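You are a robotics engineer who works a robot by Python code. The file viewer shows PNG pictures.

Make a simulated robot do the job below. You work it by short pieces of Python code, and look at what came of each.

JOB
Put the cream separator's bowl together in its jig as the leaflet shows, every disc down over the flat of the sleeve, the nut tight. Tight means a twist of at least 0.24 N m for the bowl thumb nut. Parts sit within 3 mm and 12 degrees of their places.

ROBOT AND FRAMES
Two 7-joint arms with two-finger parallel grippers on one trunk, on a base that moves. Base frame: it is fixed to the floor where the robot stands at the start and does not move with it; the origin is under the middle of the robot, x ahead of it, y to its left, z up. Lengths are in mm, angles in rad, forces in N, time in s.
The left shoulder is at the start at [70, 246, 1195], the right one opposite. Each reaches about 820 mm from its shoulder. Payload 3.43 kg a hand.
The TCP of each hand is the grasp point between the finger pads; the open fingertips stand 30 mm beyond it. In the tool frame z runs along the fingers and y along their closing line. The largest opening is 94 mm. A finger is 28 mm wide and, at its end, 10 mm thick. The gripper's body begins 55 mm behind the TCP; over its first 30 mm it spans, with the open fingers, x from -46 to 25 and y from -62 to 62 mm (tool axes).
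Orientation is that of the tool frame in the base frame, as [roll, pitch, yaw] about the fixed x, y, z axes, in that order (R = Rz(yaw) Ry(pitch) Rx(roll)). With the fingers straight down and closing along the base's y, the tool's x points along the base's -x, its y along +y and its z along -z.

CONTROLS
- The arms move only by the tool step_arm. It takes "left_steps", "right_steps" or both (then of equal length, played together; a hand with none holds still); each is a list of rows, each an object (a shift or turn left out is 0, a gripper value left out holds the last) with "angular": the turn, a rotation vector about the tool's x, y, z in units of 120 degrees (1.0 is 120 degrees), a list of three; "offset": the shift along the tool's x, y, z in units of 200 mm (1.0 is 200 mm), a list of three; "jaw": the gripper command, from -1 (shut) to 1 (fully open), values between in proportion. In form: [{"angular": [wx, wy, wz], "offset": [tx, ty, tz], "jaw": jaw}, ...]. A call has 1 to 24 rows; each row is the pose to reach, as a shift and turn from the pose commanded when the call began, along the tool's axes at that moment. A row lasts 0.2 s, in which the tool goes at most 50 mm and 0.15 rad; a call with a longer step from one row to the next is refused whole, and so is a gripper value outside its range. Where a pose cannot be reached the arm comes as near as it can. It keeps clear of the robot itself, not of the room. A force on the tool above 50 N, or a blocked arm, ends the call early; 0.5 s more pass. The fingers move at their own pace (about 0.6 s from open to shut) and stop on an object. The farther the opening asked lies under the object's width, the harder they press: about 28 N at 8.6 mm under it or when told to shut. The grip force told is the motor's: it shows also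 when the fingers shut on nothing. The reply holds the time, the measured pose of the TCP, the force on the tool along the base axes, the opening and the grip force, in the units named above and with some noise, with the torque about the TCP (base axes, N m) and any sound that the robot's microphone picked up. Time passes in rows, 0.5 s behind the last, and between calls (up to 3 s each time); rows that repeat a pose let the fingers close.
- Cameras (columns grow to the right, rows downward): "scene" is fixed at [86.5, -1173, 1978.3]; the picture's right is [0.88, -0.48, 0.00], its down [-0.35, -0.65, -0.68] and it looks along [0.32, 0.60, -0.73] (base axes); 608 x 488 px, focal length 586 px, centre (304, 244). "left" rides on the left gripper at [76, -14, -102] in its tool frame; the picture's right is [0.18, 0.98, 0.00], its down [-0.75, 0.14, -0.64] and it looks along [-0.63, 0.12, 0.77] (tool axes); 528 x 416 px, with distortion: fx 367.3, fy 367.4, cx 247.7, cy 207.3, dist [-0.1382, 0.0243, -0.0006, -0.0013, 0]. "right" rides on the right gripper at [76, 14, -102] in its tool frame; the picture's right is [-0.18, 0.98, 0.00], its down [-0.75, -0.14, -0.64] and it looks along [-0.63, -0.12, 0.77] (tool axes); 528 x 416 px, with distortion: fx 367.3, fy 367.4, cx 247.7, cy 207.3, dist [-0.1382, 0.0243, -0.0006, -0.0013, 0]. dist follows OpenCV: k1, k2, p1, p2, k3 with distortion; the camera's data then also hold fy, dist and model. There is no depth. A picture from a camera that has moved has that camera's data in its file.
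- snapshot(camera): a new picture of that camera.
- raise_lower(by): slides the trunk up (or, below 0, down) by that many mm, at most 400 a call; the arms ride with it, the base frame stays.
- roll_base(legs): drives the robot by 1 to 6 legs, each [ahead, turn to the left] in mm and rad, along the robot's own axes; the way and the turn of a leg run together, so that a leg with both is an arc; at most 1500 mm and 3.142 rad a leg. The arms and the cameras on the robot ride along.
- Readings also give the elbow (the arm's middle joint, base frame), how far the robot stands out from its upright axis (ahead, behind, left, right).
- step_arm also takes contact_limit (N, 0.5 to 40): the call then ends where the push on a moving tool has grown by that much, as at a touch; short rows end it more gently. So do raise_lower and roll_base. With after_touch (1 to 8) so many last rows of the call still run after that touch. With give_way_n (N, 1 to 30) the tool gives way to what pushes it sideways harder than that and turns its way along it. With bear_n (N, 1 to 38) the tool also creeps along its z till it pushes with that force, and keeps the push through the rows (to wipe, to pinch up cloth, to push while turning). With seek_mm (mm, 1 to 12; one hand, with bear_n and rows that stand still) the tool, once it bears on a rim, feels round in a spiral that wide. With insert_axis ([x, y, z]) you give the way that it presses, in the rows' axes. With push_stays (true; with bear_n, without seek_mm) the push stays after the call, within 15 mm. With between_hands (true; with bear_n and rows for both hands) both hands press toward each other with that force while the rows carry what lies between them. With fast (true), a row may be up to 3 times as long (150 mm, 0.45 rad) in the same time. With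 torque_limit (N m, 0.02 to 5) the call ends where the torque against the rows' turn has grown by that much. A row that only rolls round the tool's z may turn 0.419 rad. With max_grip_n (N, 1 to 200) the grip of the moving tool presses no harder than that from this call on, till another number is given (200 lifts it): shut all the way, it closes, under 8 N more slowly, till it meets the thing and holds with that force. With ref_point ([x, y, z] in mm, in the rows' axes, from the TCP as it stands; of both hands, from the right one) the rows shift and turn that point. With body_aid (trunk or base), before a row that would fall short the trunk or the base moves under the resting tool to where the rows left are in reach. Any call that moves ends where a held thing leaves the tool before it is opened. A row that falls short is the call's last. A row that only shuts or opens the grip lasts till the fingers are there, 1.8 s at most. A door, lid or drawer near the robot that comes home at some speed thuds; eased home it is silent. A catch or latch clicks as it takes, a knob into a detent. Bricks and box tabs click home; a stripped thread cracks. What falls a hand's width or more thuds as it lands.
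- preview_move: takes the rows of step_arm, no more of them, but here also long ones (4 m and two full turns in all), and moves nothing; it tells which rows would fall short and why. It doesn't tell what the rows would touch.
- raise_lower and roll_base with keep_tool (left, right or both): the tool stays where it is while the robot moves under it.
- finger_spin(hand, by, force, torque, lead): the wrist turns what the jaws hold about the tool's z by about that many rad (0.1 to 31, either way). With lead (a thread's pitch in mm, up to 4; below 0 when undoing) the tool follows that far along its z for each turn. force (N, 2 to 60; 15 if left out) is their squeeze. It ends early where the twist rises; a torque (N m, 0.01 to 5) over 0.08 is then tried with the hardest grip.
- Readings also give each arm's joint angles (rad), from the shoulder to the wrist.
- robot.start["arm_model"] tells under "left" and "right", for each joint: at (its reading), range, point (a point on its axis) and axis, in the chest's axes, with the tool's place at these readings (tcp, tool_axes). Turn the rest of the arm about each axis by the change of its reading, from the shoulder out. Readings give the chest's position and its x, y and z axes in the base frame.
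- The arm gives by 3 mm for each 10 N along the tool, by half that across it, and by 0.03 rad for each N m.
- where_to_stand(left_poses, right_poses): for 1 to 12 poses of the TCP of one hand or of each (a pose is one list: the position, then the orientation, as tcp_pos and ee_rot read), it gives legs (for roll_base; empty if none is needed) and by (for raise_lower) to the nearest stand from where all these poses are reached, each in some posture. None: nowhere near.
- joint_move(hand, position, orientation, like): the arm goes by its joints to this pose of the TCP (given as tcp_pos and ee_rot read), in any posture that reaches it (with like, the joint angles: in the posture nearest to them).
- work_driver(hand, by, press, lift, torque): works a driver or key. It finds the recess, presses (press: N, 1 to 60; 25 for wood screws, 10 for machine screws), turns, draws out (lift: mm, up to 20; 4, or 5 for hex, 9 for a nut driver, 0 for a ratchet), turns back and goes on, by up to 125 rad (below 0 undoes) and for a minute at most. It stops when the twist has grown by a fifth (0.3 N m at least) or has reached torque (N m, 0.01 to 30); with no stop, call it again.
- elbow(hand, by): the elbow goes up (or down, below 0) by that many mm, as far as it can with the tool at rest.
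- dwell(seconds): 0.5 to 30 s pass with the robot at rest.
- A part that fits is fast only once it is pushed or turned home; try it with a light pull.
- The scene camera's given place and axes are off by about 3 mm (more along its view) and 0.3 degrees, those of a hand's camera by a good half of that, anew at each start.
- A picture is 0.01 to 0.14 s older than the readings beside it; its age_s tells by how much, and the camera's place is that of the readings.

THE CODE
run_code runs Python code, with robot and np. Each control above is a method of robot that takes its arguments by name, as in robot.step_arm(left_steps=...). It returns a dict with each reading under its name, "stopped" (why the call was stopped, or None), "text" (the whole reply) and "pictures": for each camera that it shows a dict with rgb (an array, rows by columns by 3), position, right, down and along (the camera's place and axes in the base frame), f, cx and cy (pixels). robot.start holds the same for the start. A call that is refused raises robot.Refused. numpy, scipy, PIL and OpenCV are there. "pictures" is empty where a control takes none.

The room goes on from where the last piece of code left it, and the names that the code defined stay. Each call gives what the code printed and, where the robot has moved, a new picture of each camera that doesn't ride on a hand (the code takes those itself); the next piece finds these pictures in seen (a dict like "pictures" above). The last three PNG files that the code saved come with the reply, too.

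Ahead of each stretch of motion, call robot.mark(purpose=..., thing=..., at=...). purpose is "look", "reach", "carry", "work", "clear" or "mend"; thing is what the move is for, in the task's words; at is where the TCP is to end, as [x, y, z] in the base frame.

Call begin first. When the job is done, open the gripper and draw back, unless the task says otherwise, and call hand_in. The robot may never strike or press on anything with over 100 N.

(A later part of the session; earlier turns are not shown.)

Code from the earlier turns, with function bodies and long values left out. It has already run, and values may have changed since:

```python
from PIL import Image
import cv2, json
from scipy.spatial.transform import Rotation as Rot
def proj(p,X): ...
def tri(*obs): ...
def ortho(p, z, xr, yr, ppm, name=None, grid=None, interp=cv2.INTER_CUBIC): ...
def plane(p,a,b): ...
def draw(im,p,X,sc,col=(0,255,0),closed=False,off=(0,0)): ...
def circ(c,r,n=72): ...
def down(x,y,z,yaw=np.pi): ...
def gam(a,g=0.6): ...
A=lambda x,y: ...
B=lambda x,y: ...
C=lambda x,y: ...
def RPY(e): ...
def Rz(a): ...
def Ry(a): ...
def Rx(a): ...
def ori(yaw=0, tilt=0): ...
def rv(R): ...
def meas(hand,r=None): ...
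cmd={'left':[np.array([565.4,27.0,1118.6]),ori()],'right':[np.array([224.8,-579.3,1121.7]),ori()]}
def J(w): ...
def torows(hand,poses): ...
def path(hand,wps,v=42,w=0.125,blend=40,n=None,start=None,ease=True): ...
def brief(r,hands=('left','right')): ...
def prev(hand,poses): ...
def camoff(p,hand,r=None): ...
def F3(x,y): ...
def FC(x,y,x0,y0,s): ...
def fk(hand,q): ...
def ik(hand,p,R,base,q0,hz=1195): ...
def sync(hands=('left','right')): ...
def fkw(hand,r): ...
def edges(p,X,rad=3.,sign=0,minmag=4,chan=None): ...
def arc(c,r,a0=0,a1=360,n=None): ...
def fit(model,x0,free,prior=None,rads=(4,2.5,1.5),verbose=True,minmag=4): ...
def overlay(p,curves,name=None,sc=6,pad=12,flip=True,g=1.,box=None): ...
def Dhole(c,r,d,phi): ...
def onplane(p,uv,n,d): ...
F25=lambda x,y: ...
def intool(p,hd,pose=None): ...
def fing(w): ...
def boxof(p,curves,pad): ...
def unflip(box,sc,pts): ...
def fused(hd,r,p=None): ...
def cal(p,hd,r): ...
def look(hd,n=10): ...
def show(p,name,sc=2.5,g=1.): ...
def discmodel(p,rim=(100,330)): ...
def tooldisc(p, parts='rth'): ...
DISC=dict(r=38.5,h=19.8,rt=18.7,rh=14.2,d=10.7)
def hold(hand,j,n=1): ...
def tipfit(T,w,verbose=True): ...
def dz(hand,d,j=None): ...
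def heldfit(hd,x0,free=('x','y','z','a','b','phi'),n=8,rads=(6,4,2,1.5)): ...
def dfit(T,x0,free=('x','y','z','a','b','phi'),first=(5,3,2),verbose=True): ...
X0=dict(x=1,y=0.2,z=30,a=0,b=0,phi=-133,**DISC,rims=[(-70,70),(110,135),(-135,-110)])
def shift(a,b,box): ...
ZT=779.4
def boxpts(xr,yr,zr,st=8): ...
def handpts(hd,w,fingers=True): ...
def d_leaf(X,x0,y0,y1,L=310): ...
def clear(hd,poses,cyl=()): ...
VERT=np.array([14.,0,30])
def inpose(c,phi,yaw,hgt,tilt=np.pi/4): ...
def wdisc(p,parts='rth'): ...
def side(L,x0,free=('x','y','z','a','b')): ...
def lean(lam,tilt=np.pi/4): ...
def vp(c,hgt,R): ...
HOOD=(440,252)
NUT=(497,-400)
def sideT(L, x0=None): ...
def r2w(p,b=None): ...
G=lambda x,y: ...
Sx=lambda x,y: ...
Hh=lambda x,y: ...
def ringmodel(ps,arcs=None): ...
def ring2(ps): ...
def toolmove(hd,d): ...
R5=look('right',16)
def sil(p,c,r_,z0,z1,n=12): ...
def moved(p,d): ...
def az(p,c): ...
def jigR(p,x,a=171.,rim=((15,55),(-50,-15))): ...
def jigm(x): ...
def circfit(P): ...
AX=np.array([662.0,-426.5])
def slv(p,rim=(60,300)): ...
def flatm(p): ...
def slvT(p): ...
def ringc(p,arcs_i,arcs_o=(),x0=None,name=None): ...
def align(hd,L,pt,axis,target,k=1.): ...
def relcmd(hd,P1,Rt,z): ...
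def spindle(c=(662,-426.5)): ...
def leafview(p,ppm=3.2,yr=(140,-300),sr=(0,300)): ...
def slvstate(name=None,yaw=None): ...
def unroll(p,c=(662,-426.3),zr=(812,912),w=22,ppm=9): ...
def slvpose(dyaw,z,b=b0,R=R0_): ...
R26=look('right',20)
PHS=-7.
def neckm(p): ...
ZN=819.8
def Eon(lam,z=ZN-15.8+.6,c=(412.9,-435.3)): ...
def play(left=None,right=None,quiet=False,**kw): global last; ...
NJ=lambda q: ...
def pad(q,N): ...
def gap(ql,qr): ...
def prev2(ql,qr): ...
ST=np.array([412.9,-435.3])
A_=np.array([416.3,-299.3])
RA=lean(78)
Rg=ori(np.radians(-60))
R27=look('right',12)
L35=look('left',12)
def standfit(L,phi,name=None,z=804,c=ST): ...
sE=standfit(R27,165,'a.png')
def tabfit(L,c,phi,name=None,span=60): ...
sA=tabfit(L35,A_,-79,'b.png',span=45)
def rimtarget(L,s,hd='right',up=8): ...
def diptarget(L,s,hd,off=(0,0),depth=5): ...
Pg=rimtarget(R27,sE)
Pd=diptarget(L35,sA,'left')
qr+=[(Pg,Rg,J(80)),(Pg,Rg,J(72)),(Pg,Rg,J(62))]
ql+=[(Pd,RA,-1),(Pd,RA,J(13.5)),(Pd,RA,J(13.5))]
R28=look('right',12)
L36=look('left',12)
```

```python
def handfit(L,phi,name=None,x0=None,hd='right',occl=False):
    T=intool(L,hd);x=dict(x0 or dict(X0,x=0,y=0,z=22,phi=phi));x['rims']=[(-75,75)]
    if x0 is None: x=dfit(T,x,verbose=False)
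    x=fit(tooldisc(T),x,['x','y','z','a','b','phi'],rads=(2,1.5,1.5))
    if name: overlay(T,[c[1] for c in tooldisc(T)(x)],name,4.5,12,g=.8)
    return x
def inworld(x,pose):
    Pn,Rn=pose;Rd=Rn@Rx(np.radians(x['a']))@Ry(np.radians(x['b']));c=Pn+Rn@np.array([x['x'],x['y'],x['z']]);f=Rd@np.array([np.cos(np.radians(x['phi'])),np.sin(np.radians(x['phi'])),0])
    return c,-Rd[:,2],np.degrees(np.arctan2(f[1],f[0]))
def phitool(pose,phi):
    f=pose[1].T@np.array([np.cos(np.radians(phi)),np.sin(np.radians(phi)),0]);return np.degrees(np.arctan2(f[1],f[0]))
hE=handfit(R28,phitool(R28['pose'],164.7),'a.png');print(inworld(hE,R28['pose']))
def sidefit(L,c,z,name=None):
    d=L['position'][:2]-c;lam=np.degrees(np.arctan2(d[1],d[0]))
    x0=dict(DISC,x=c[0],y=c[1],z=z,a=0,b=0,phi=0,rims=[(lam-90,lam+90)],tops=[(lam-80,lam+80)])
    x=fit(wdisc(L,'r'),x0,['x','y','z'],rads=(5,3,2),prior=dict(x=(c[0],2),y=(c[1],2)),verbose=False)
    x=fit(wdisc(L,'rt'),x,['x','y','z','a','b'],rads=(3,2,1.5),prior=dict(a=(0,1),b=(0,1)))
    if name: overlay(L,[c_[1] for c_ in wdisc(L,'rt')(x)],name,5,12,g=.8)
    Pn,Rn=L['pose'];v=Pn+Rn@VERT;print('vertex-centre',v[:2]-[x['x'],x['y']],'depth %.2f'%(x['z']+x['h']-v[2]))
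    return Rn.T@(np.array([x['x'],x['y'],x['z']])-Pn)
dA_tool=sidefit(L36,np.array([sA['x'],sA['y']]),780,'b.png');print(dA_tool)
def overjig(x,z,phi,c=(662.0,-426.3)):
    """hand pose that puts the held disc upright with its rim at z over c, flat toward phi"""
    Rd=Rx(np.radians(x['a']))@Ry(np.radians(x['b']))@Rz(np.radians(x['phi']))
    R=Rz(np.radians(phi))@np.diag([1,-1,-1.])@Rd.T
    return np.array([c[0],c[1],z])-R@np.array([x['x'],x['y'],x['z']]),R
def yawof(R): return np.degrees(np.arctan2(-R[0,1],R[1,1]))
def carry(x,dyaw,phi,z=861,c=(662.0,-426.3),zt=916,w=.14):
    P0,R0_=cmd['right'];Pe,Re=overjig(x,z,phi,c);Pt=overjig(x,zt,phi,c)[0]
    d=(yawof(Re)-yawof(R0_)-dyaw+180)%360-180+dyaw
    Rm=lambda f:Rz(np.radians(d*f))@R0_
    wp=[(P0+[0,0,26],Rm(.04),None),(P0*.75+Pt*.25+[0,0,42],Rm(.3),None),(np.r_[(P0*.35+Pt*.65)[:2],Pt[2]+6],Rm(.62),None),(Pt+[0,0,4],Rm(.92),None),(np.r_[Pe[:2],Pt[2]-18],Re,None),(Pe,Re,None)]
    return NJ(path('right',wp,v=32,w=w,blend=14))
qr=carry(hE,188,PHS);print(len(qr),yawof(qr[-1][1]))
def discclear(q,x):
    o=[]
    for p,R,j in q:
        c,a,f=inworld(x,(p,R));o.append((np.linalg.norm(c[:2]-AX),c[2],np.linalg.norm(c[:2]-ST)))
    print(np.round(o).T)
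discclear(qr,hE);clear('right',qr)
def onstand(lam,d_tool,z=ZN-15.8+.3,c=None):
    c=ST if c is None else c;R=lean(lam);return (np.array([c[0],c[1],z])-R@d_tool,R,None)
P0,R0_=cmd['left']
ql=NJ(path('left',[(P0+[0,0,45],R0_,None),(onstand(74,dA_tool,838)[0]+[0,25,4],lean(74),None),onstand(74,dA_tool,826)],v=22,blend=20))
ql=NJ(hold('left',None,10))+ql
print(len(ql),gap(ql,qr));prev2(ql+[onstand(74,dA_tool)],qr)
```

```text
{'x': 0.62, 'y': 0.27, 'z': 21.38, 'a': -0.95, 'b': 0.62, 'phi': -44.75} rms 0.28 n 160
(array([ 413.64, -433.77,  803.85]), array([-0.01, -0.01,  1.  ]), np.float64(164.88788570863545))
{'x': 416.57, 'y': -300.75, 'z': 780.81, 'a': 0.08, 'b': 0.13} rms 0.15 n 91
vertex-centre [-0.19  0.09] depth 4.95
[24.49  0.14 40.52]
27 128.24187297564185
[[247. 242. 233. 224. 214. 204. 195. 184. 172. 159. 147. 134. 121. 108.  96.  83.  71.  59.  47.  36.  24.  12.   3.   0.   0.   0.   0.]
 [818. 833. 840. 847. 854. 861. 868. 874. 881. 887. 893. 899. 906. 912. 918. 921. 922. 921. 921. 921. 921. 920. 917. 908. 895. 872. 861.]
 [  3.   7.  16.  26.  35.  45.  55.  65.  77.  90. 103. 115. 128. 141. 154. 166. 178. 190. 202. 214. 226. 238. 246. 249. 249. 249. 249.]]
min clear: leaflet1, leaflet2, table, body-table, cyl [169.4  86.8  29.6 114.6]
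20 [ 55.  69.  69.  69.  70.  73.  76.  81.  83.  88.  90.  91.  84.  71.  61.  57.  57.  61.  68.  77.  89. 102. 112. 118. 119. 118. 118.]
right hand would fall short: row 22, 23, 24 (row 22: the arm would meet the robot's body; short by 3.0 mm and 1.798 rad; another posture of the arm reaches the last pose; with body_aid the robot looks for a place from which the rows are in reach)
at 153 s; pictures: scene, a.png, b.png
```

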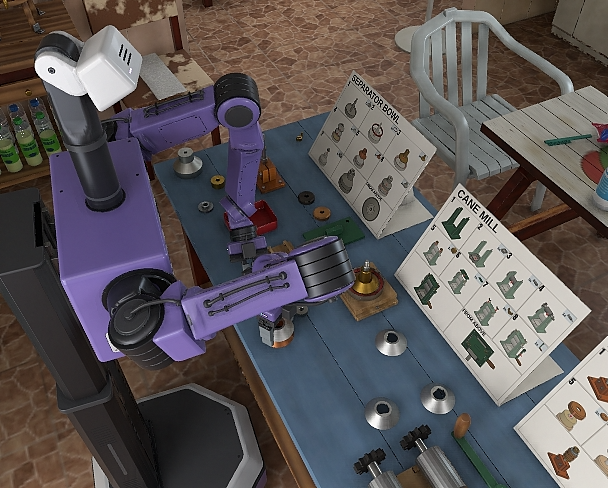

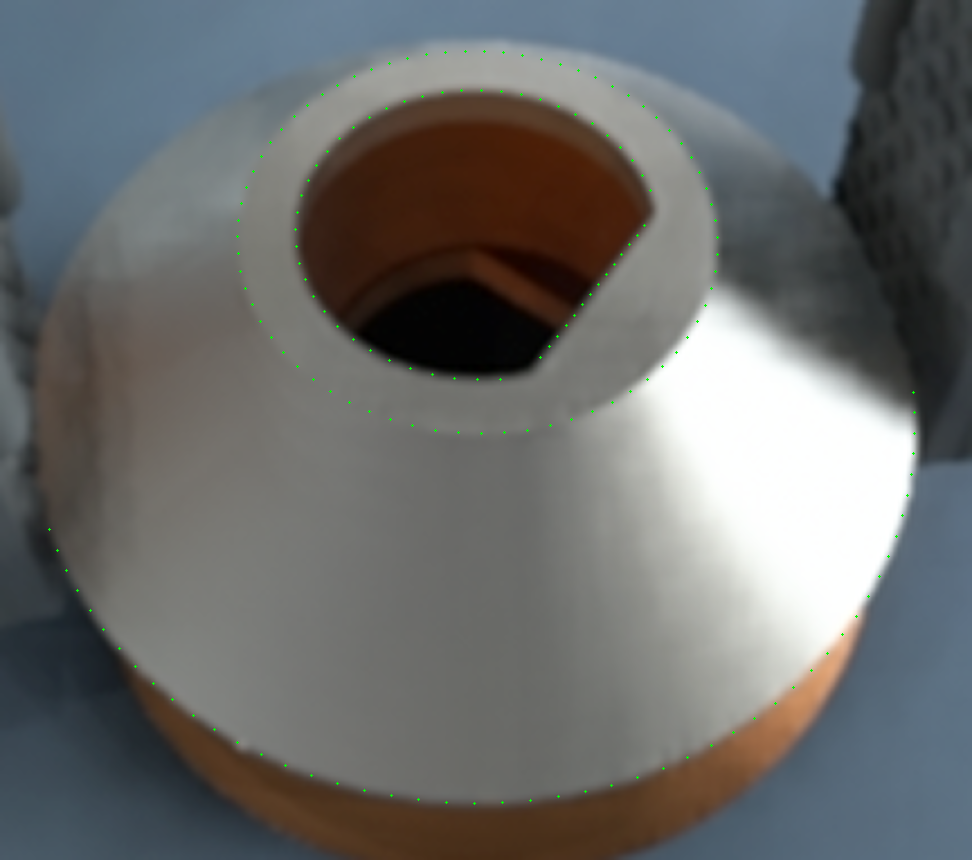

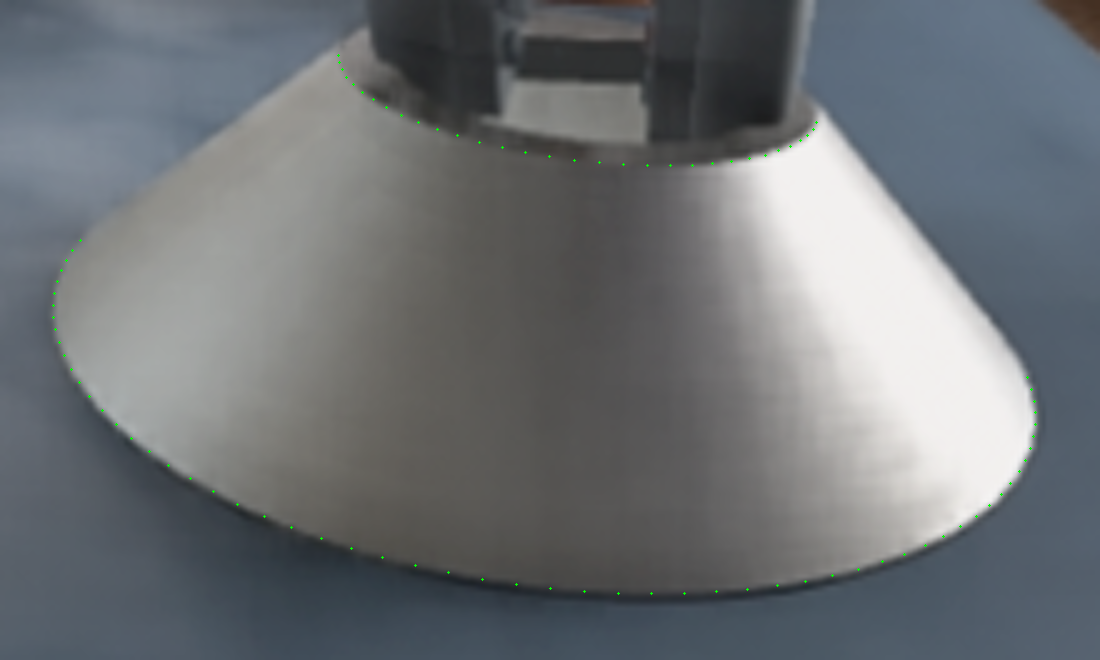

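```python
def torows(hand,poses):
    pc,Rc=cmd[hand]; out=[];pv=np.zeros(3)
    for p,R,j in poses:
        w=rv(Rc.T@R);n=np.linalg.norm(w)
        if n>1e-6:
            w2=w-w/n*2*np.pi
            if np.linalg.norm(w2-pv)<np.linalg.norm(w-pv): w=w2
        pv=w
        d={'offset':(Rc.T@(p-pc)/200).tolist(),'angular':(w/(2*np.pi/3)).tolist()}
        if j is not None: d['jaw']=float(j)
        out.append(d)
    return out
def carry(x,dyaw,phi,z=885,c=(662.0,-426.3),zt=916,n=None,w=.14):
    P0,R0_=cmd['right'];Pe,Re=overjig(x,z,phi,c);Pt=overjig(x,zt,phi,c)[0]
    d=(yawof(Re)-yawof(R0_)-dyaw+180)%360-180+dyaw
    pos=path('right',[(P0+[0,0,28],R0_,None),(np.r_[(P0*.55+Pt*.45)[:2],Pt[2]+2],R0_,None),(Pt+[0,0,5],R0_,None),(Pe,R0_,None)],v=30,blend=28,n=n or max(12,int(np.ceil(abs(np.radians(d))/w+1.2))))
    N=len(pos);wt=np.ones(N);wt[0]=.5;wt[-1]=.5;f=np.cumsum(wt)/wt.sum()
    dR=rv(Re@(Rz(np.radians(d))@R0_).T)
    return [(p[0],Rot.from_rotvec(dR*s).as_matrix()@Rz(np.radians(d*s))@R0_,None) for p,s in zip(pos,f)]
qr=carry(hE,188,PHS,n=24);print(len(qr),yawof(qr[-1][1]))
discclear(qr,hE);clear('right',qr)
P0,R0_=cmd['left']
ql=NJ(path('left',[(P0+[0,0,45],R0_,None),(onstand(74,dA_tool,838)[0]+[0,25,4],lean(74),None),onstand(74,dA_tool,826)],v=22,blend=20))
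ql=NJ(hold('left',None,24-len(ql)))+ql
print(len(ql),gap(ql,qr));prev2(ql,qr)
o=np.array([p+R@dA_tool for p,R,j in ql]);print(np.round([np.linalg.norm(o[:,:2]-ST,axis=1),o[:,2]]))
```

```text
24 128.24187297564183
[[247. 247. 240. 229. 217. 206. 194. 183. 171. 159. 147. 134. 120. 105.  90.  76.  61.  46.  31.  17.   4.   0.   0.   0.]
 [812. 825. 837. 847. 856. 865. 874. 882. 891. 900. 908. 914. 918. 919. 919. 919. 920. 920. 920. 921. 915. 901. 890. 885.]
 [  3.   3.   9.  21.  32.  44.  55.  67.  78.  90. 102. 115. 130. 144. 159. 174. 188. 203. 218. 233. 246. 249. 249. 249.]]
min clear: leaflet1, leaflet2, table, body-table, cyl [179.4  98.9  23.5 108.5]
24 [ 52.  67.  64.  65.  68.  73.  78.  81.  84.  89.  95. 101. 106. 112. 117. 122. 121. 116. 115. 118. 124. 120. 119. 119.]
every row is in reach
[[135. 135. 135. 135. 135. 135. 135. 135. 135. 135. 135. 135. 135. 135. 135. 135. 123. 103.  82.  61.  40.  20.   6.   0.]
 [781. 781. 781. 781. 781. 781. 781. 781. 781. 781. 781. 781. 781. 781. 792. 811. 827. 831. 834. 837. 840. 838. 830. 826.]]
at 153 s; pictures: scene
```

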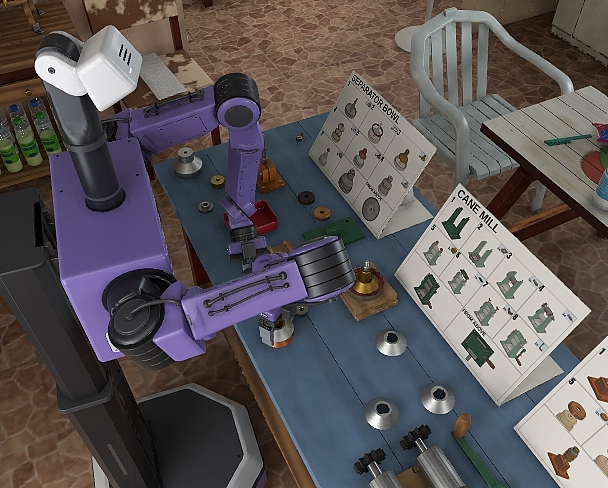

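```python
robot.mark(purpose='carry',thing='steel disc',at=[662,-426,860])
r=play(left=ql,right=qr)
R29=look('right',12);show(R29,'a.png',2.5,.8)
L37=look('left',12);show(L37,'b.png',2,.8)
```

```text
left tcp [ 416.  -424.3  872.6] cmd [ 415.89 -424.36  871.97] yaw -1.847 z [-194. -679. -708.] F [-0.4, 0.4, 0.2] T [0.02, 0.01, -0.01] w 9.7 g 0.0
right tcp [ 658.  -426.6  905.3] cmd [ 661.69 -426.05  906.38] yaw 2.241 z [   10.    14. -1000.] F [0.8, 1.1, -0.1] T [0.0, -0.01, 0.02] w 74.6 g 28.2
t 158.0 stopped: None ["left joints allow a turn about the tool's z of: [0.175, -6.109]", "right joints allow a turn about the tool's z of: [4.538, -2.094]"]
right fused-cmd [-2.28 -0.43 -0.44] [-5.64 -3.06  2.19]
left fused-cmd [0.   0.32 0.53] [2.24 0.94 1.37]
at 158 s; pictures: scene, a.png, b.png
```

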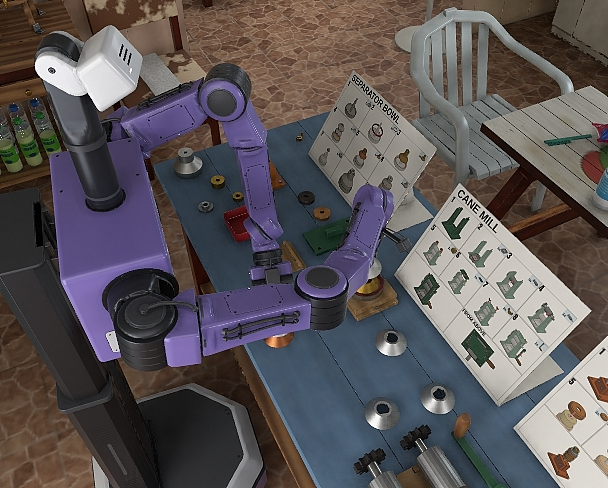

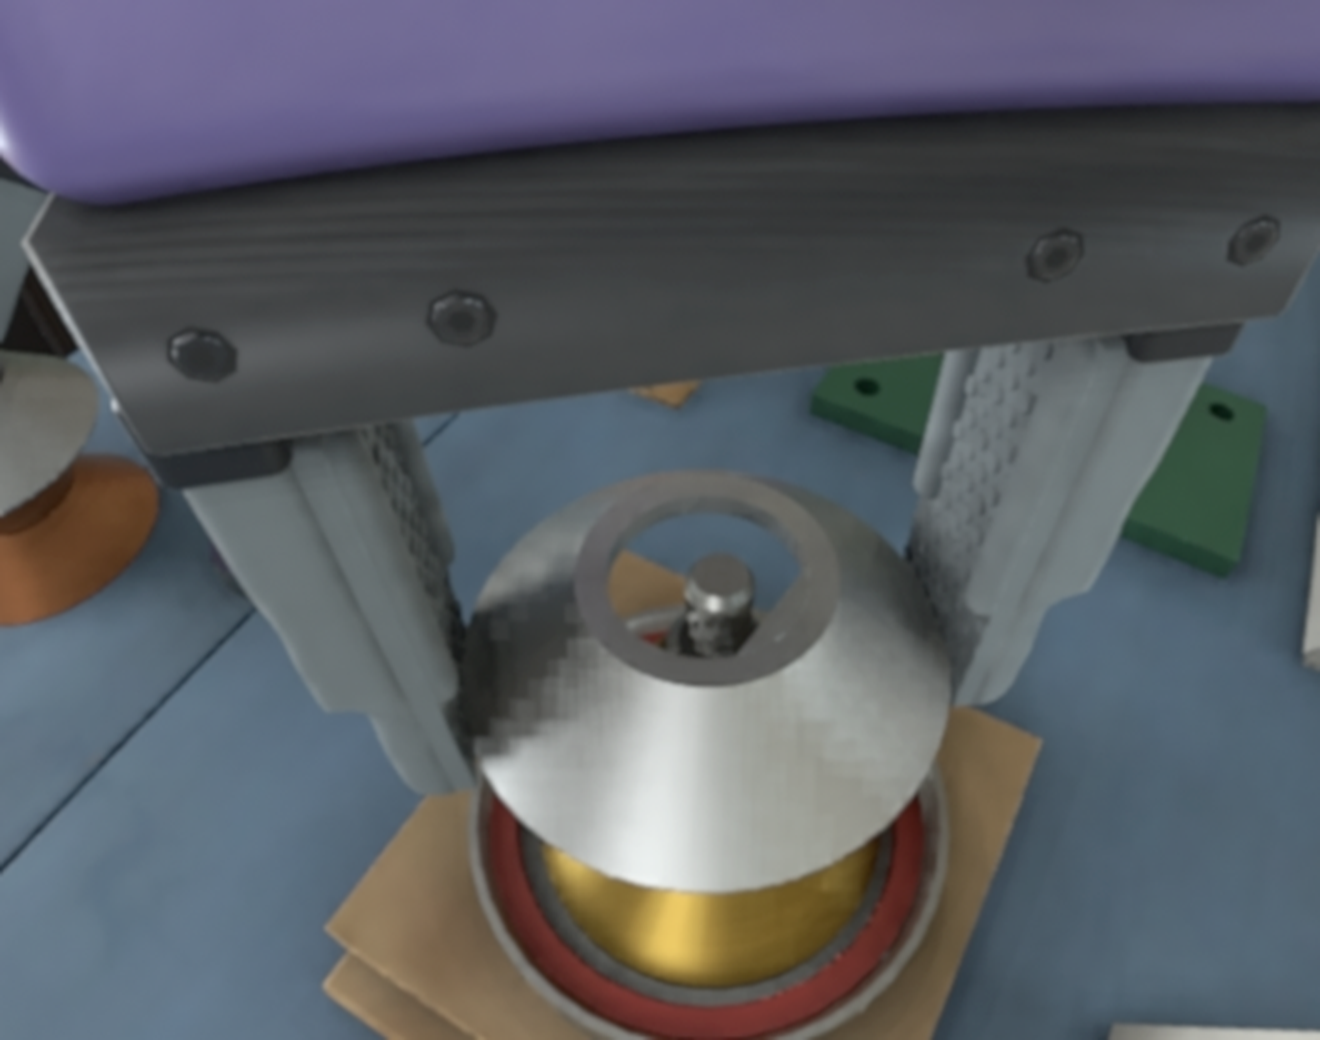

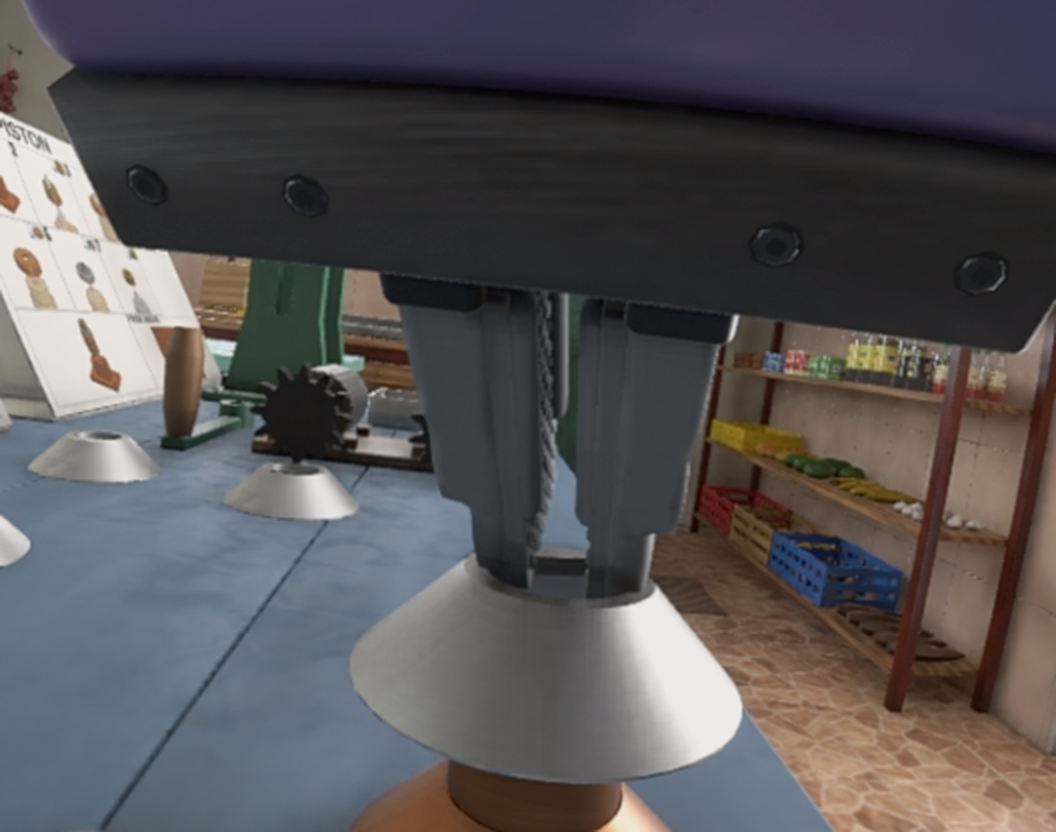

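```python
def tipc(L,z=904.5,c=(662,-426.3),r=3.95,name=None,free=('x','y')):
    d=L['position'][:2]-np.array(c);lam=np.degrees(np.arctan2(d[1],d[0]))
    def m(x):
        s=sil(L,(x['x'],x['y']),5.0,x['z']-6,x['z']-2,6)
        return [(L,arc((x['x'],x['y'],x['z']),x['r'],lam+125,lam+235,14),dict(minmag=2)),(L,arc((x['x'],x['y'],x['z']),x['r'],lam-50,lam+50,14),dict(minmag=2)),(L,s[0],dict(minmag=2)),(L,s[1],dict(minmag=2))]
    x=fit(m,dict(x=c[0],y=c[1],z=z,r=r),list(free),rads=(3,2,1.5))
    if name: overlay(L,[c_[1] for c_ in m(x)],name,16,12,g=.8)
    return np.array([x['x'],x['y'],x['z']])
def ringy(L,a=(35,85)):
    d=L['position'][:2]-AX;lam=np.degrees(np.arctan2(d[1],d[0]))
    return ringc(L,[(lam-a[1],lam-a[0]),(lam+a[0],lam+a[1])],[(lam-a[1],lam-a[0]-10),(lam+a[0]+10,lam+a[1])])
hE2=handfit(R29,0,'a.png',x0=hE);print(inworld(hE2,R29['pose']),inworld(hE,R29['pose']))
c29=ringy(R29,(10,85));t29=tipc(R29,c=c29+[.3,0],name='b.png',free=('x','y','r'))
c26=ringy(R26,(40,150));t26=tipc(R26,c=(662.3,-426.6),name='c.png',free=('x','y','r'))
t5=tipc(R5,c=(662,-425.6),free=('x','y','r'))
print(tri(*[(p,proj(p,t[None])[0]) for p,t in ((R29,t29),(R26,t26),(R5,t5))]))
```

```text
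{'x': 0.43, 'y': 0.25, 'z': 21.41, 'a': -0.83, 'b': 0.49, 'phi': -44.49} rms 0.37 n 153
(array([ 659.68, -426.69,  884.53]), array([-0.,  0.,  1.]), np.float64(-7.1355336892361745)) (array([ 659.78, -426.85,  884.56]), array([-0.  ,  0.01,  1.  ]), np.float64(-6.873997070424348))
{'x': 661.15, 'y': -426.57} rms 0.61 n 132
{'x': 661.59, 'y': -426.37, 'r': 3.86} rms 0.34 n 35
{'x': 661.96, 'y': -426.62} rms 0.46 n 210
{'x': 661.8, 'y': -427.32, 'r': 4.79} rms 0.55 n 38
{'x': 663.04, 'y': -425.63, 'r': 3.9} rms 0.28 n 39
(array([ 661.99, -426.34,  905.33]), [1.5486856623058798, 1.1496245825526816, 3.100448268371701])
at 158 s; pictures: a.png, b.png, c.png
```

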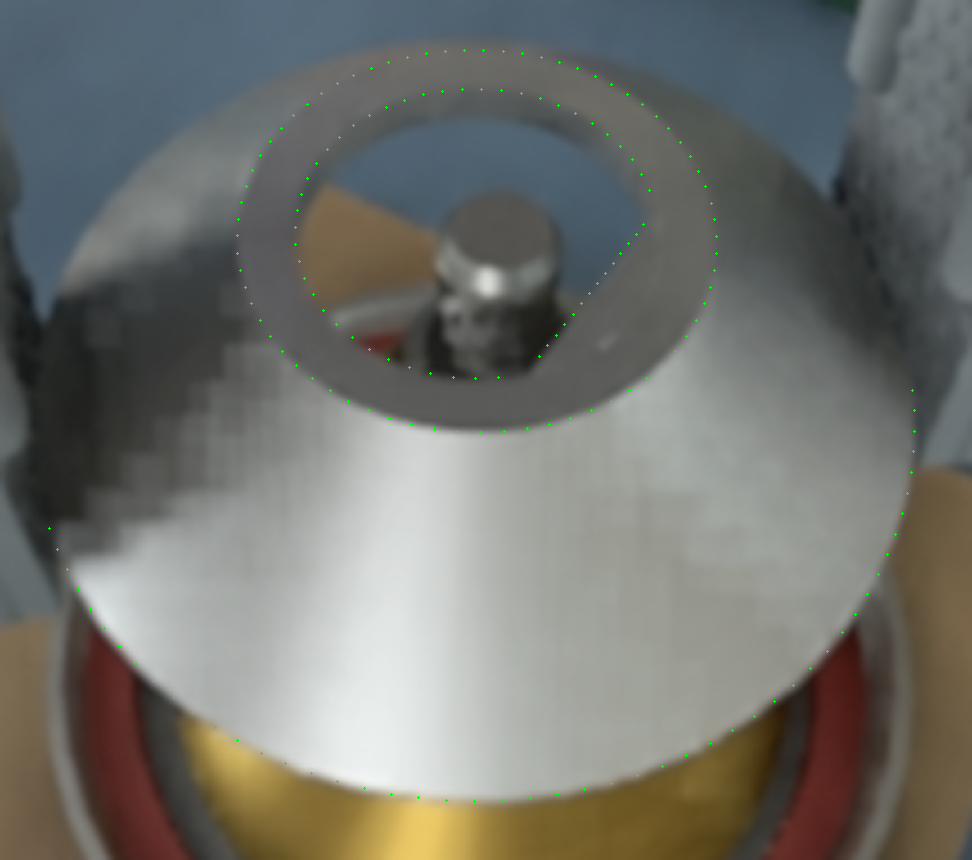

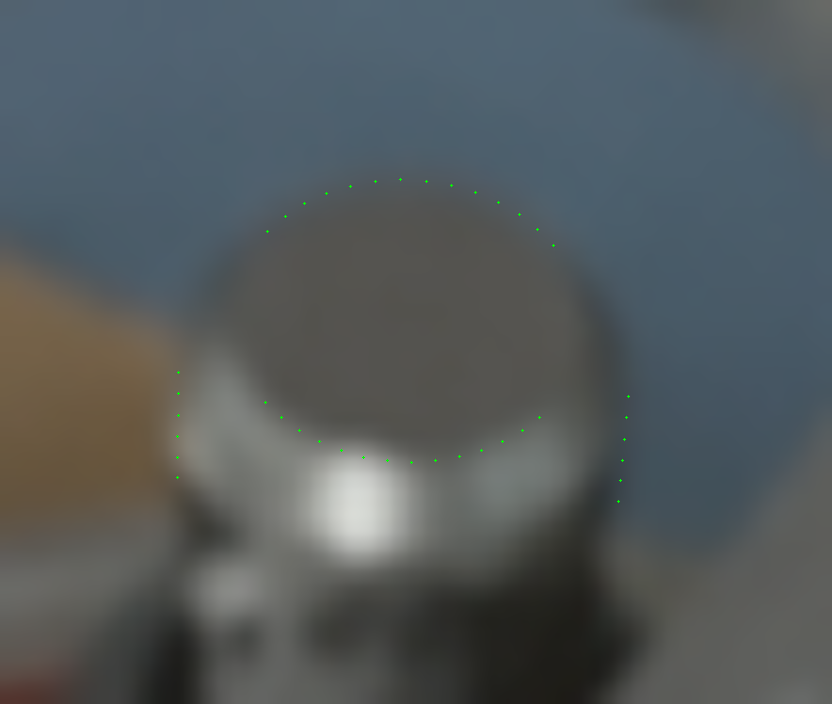

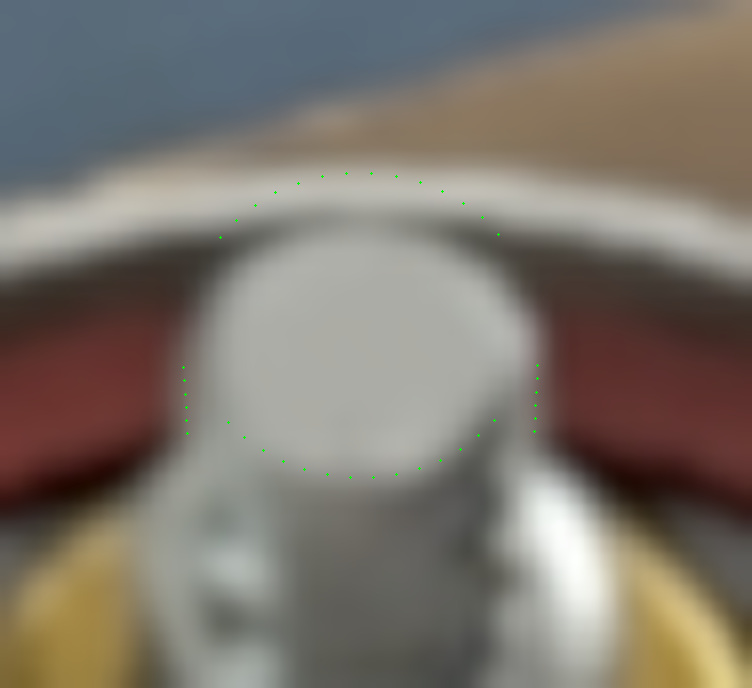

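```python
def neckfit(L,c=None,name=None):
    c=ST if c is None else c;d=L['position'][:2]-c;lam=np.degrees(np.arctan2(d[1],d[0]))
    def m(x):
        s=sil(L,(x['x'],x['y']),18.,801,806,8);return [(L,s[0]),(L,s[1]),(L,arc((x['x'],x['y'],ZT),38.5,lam+85,lam+120,10)),(L,arc((x['x'],x['y'],ZT),38.5,lam-120,lam-85,10)),(L,arc((x['x'],x['y'],x['z']),18,lam-70,lam+70,24),dict(minmag=2))]
    def m2(x): return [m(x)[i] for i in (0,1,4)]
    x=fit(m2,dict(x=c[0],y=c[1],z=ZT+20.3),['x','y','z'],rads=(5,3,2),prior=dict(x=(c[0],2),y=(c[1],2),z=(ZT+20.3,1)))
    if name: overlay(L,[c_[1] for c_ in m2(x)],name,7,25,g=.7)
    return np.array([x['x'],x['y']])
n37=neckfit(L37,name='a.png')
cA=L37['pose'][0]+L37['pose'][1]@dA_tool;print(cA)
sidefit(L37,cA[:2],cA[2]);
```

```text
{'x': 412.33, 'y': -434.55, 'z': 800.13} rms 0.40 n 27
[ 412.87 -434.88  826.51]
{'x': 412.8, 'y': -434.89, 'z': 826.98, 'a': -0.79, 'b': 0.59} rms 0.59 n 93
vertex-centre [-0.04  0.05] depth 5.42
at 158 s; pictures: a.png
```

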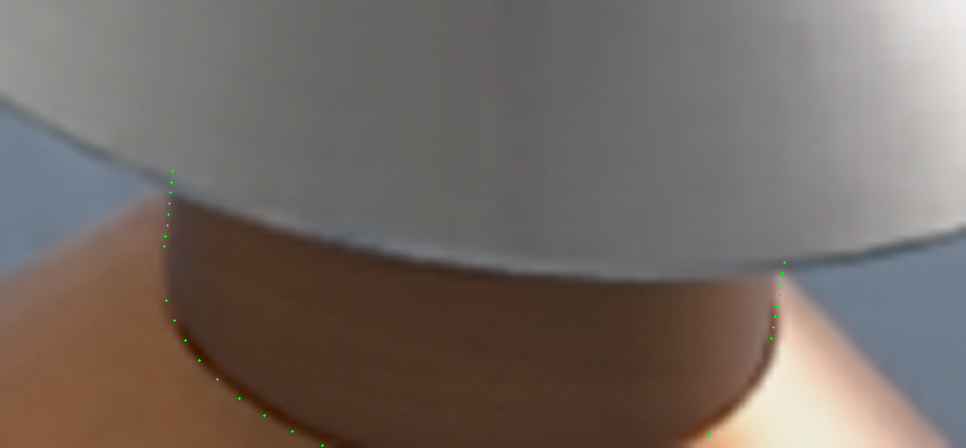

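```python
def descend(L,x,tgt,zend,n=8):
    c,a,f=inworld(x,L['pose']);P0,R0_=cmd['right'];d=np.r_[tgt-c[:2],0];print('shift',d,'flat',f)
    zs=np.linspace(c[2]-5,zend,n)
    return [(P0+d+[0,0,z-c[2]],R0_,None) for z in zs]
qr=descend(R29,hE2,np.array([661.65,-426.5]),839)
P0,R0_=cmd['left'];d=np.r_[n37-cA[:2],804.4-826.7]
ql=[(P0+d*[1,1,s],R0_,None) for s in (.25,.5,.72,.9,1,1,1)]+[(P0+d,R0_,-1)]
r=play(left=ql,right=qr,contact_limit=3)
R30=look('right',12);show(R30,'a.png',2.5,.8)
L38=look('left',12);show(L38,'b.png',1.5,.8)
h=handfit(R30,0,x0=hE2);print(inworld(h,R30['pose']))
```

```text
shift [1.97 0.19 0.  ] flat -7.1355336892361745
!!! ended early
left tcp [ 414.4 -422.7  849.9] cmd [ 414.83 -422.86  849.92] yaw -1.847 z [-194. -679. -708.] F [-0.1, 0.8, 0.7] T [0.01, 0.03, -0.01] w 9.7 g 0.1
right tcp [ 661.6 -424.6  877.7] cmd [ 661.78 -424.72  877.49] yaw 2.239 z [    8.    13. -1000.] F [0.5, -0.1, -1.7] T [-0.03, 0.0, 0.0] w 74.6 g 27.7
t 160.0 stopped: stopped in row 7 (left hand): the force on the tool changed by as much as was asked; the commanded pose now lies on the row's line, as far along as the tool got ["left joints allow a turn about the tool's z of: [0.0, -6.109]", "right joints allow a turn about the tool's z of: [4.538, -1.92]", "stopped in row 7 (left hand): the force on the tool changed by as much as was asked; the commanded pose now lies on the row's line, as far along as the tool got"]
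right fused-cmd [ 0.26 -0.42  0.2 ] [ 0.54 -0.26  0.97]
left fused-cmd [-0.6  -0.64  0.2 ] [ 0.08  0.12 -0.55]
{'x': 0.51, 'y': 0.24, 'z': 21.42, 'a': -0.74, 'b': 0.64, 'phi': -45.29} rms 0.42 n 169
(array([ 662.36, -425.39,  856.27]), array([-0.01,  0.  ,  1.  ]), np.float64(-6.39121316725607))
at 160 s; pictures: scene, a.png, b.png
```

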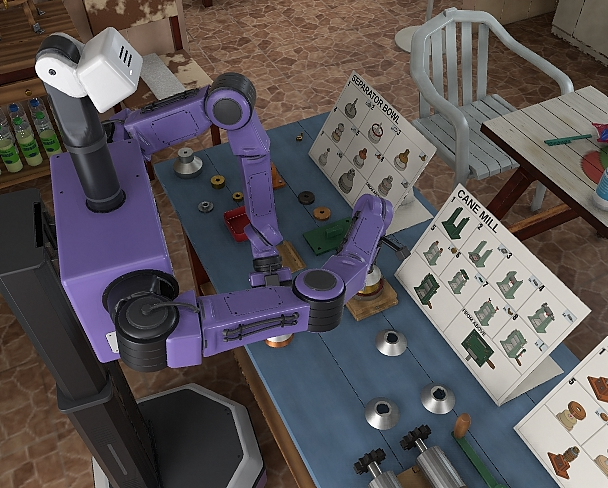

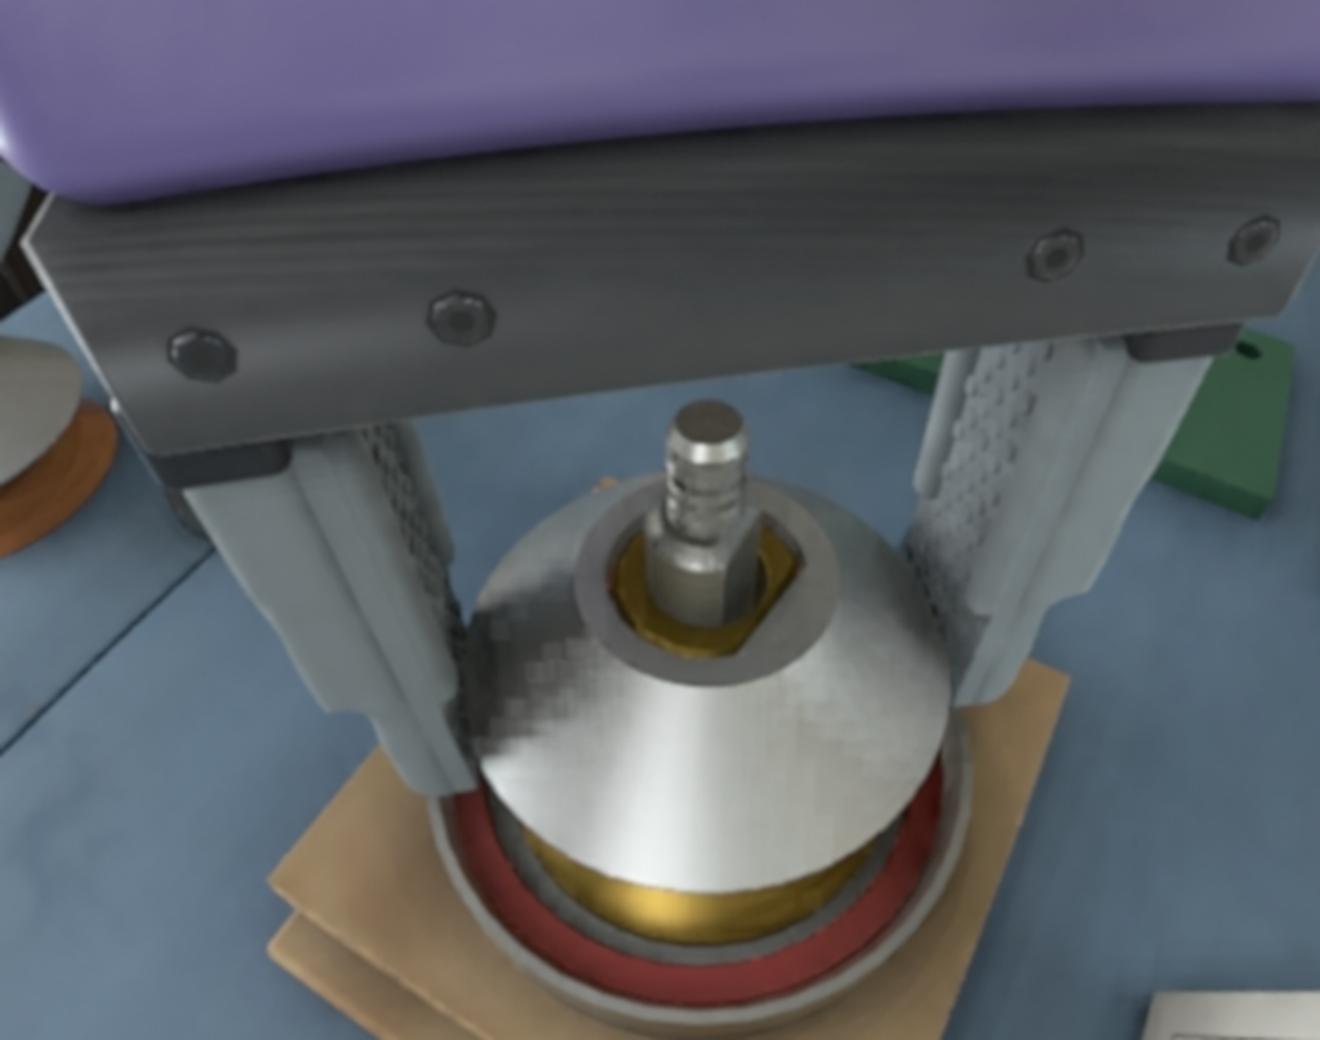

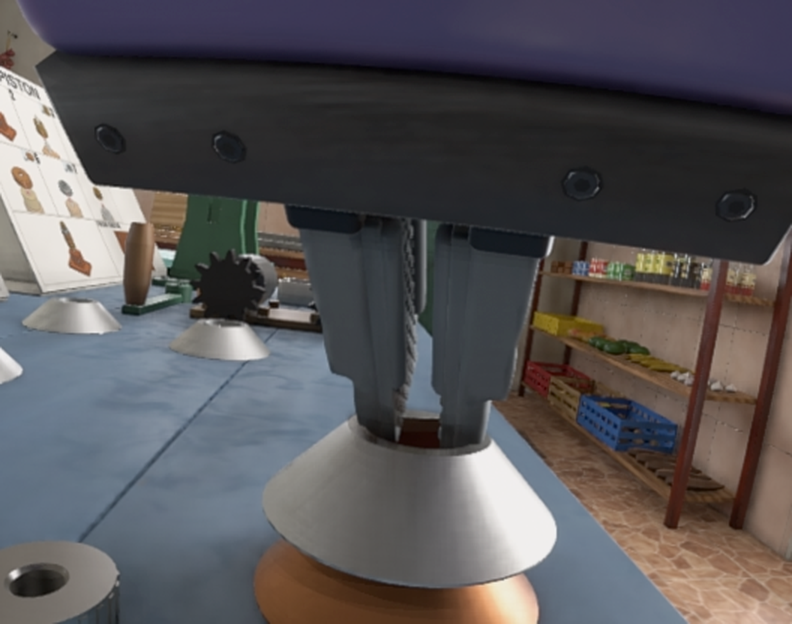

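```python
P0,R0_=cmd['right'];d=839-856.3
qr=[(P0+[0,0,d*s],R0_,None) for s in (.3,.7,1,1)]+[(P0+[0,0,d],R0_,J(88))]
ql=hold('left',-1,1)
r=play(left=ql,right=qr)
R31=look('right',12);show(R31,'a.png',2.5,.8)
```

```text
left tcp [ 414.6 -422.7  849.8] cmd [ 414.83 -422.86  849.92] yaw -1.847 z [-194. -679. -708.] F [0.8, 0.0, -0.4] T [0.02, -0.03, -0.04] w 0.0 g 0.0
right tcp [ 663.4 -425.8  861.2] cmd [ 661.78 -424.72  860.19] yaw 2.238 z [    8.    12. -1000.] F [-0.4, -0.3, -0.3] T [0.0, 0.0, -0.02] w 88.5 g 0.1
t 161.3 stopped: None ["left joints allow a turn about the tool's z of: [0.0, -6.109]", "right joints allow a turn about the tool's z of: [4.538, -1.92]"]
right fused-cmd [ 1.62 -0.82  1.03] [-1.67  0.6  -0.22]
at 161 s; pictures: scene, a.png
```

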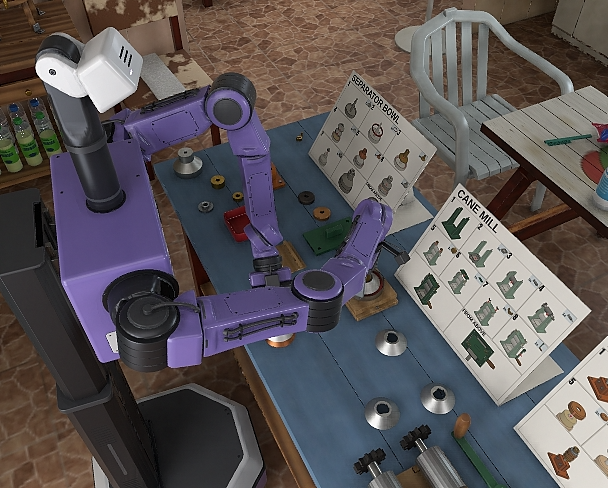

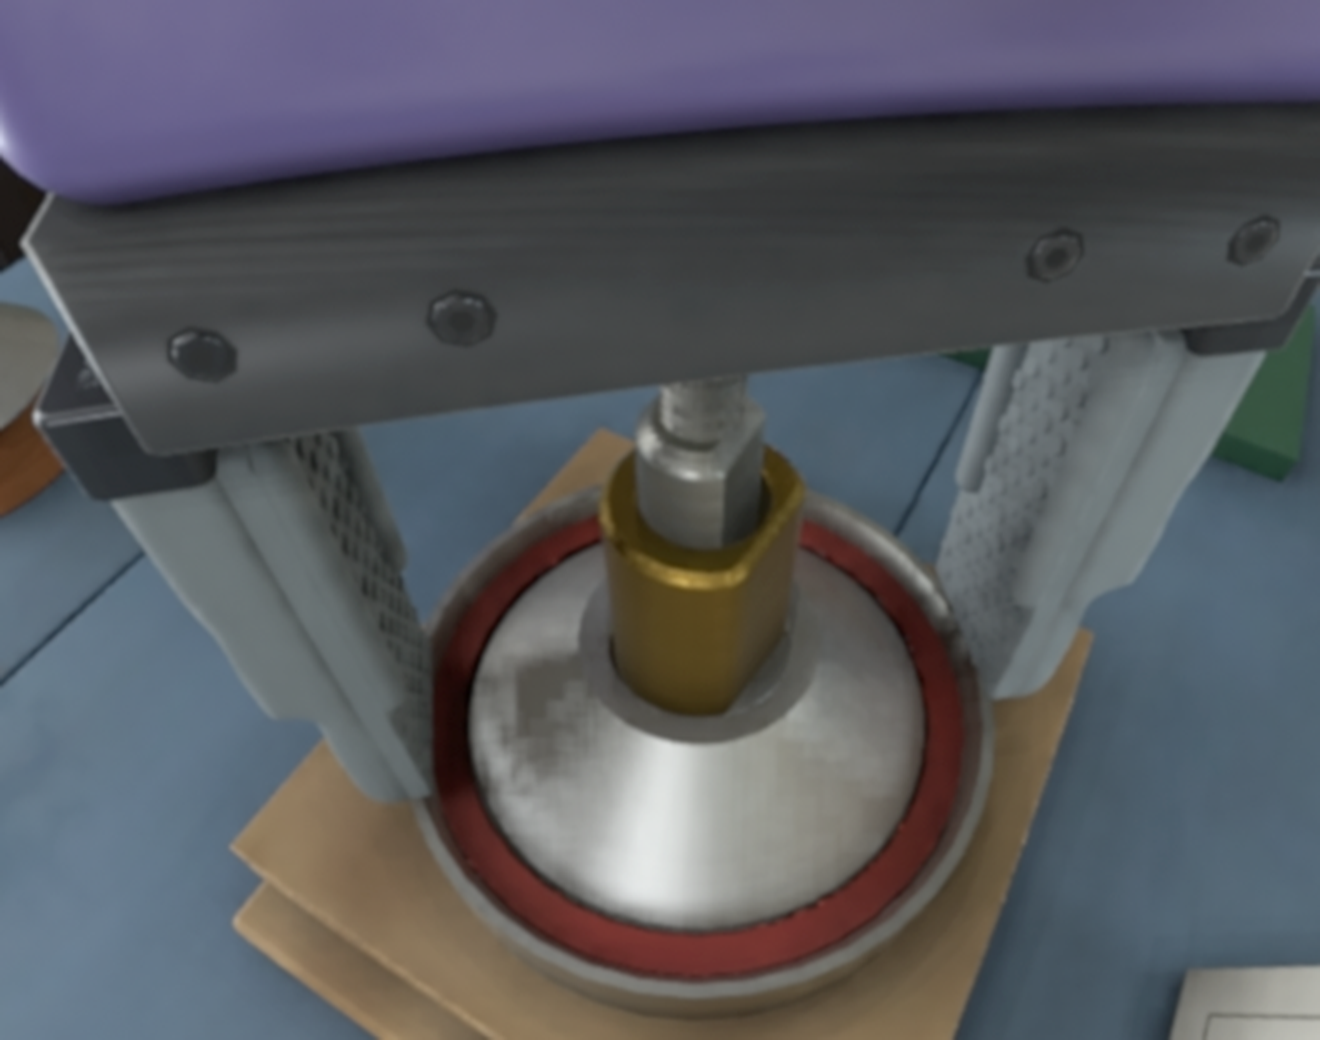

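```python
def stackfit(L,z,name=None):
    d=L['position'][:2]-AX;lam=np.degrees(np.arctan2(d[1],d[0]))
    x0=dict(DISC,x=AX[0],y=AX[1],z=z,a=0,b=0,phi=PHS,rims=[(lam-100,lam+100)],tops=[(lam-95,lam+95)])
    x=fit(wdisc(L,'rt'),x0,['x','y','z'],rads=(5,3,2),verbose=False)
    x=fit(wdisc(L,'rt'),x,['x','y','z','a','b'],rads=(2,1.5))
    if name: overlay(L,[c_[1] for c_ in wdisc(L,'rt')(x)],name,5,12,g=.8)
    return x
k1=stackfit(R31,823,'a.png');ringy(R31,(10,85))
im=gam(ortho(R31,873.0,(642,682),(-446,-406),20,None,grid=10),.7).copy()
for ph,col in ((-7,(0,255,0)),):
    a,b=Dhole((662.4,-426.2,873),13.3,10.,ph)
    for X in np.vstack([a,b]): cv2.circle(im,(int((-406-X[1])*20),int((682-X[0])*20)),2,col,-1)
Image.fromarray(im).save('b.png')
print(HOOD,NUT)
```

```text
{'x': 662.82, 'y': -426.53, 'z': 824.48, 'a': -0.31, 'b': 0.06} rms 0.25 n 97
{'x': 662.38, 'y': -425.87} rms 0.70 n 129
(440, 252) (497, -400)
at 161 s; pictures: a.png, b.png
```

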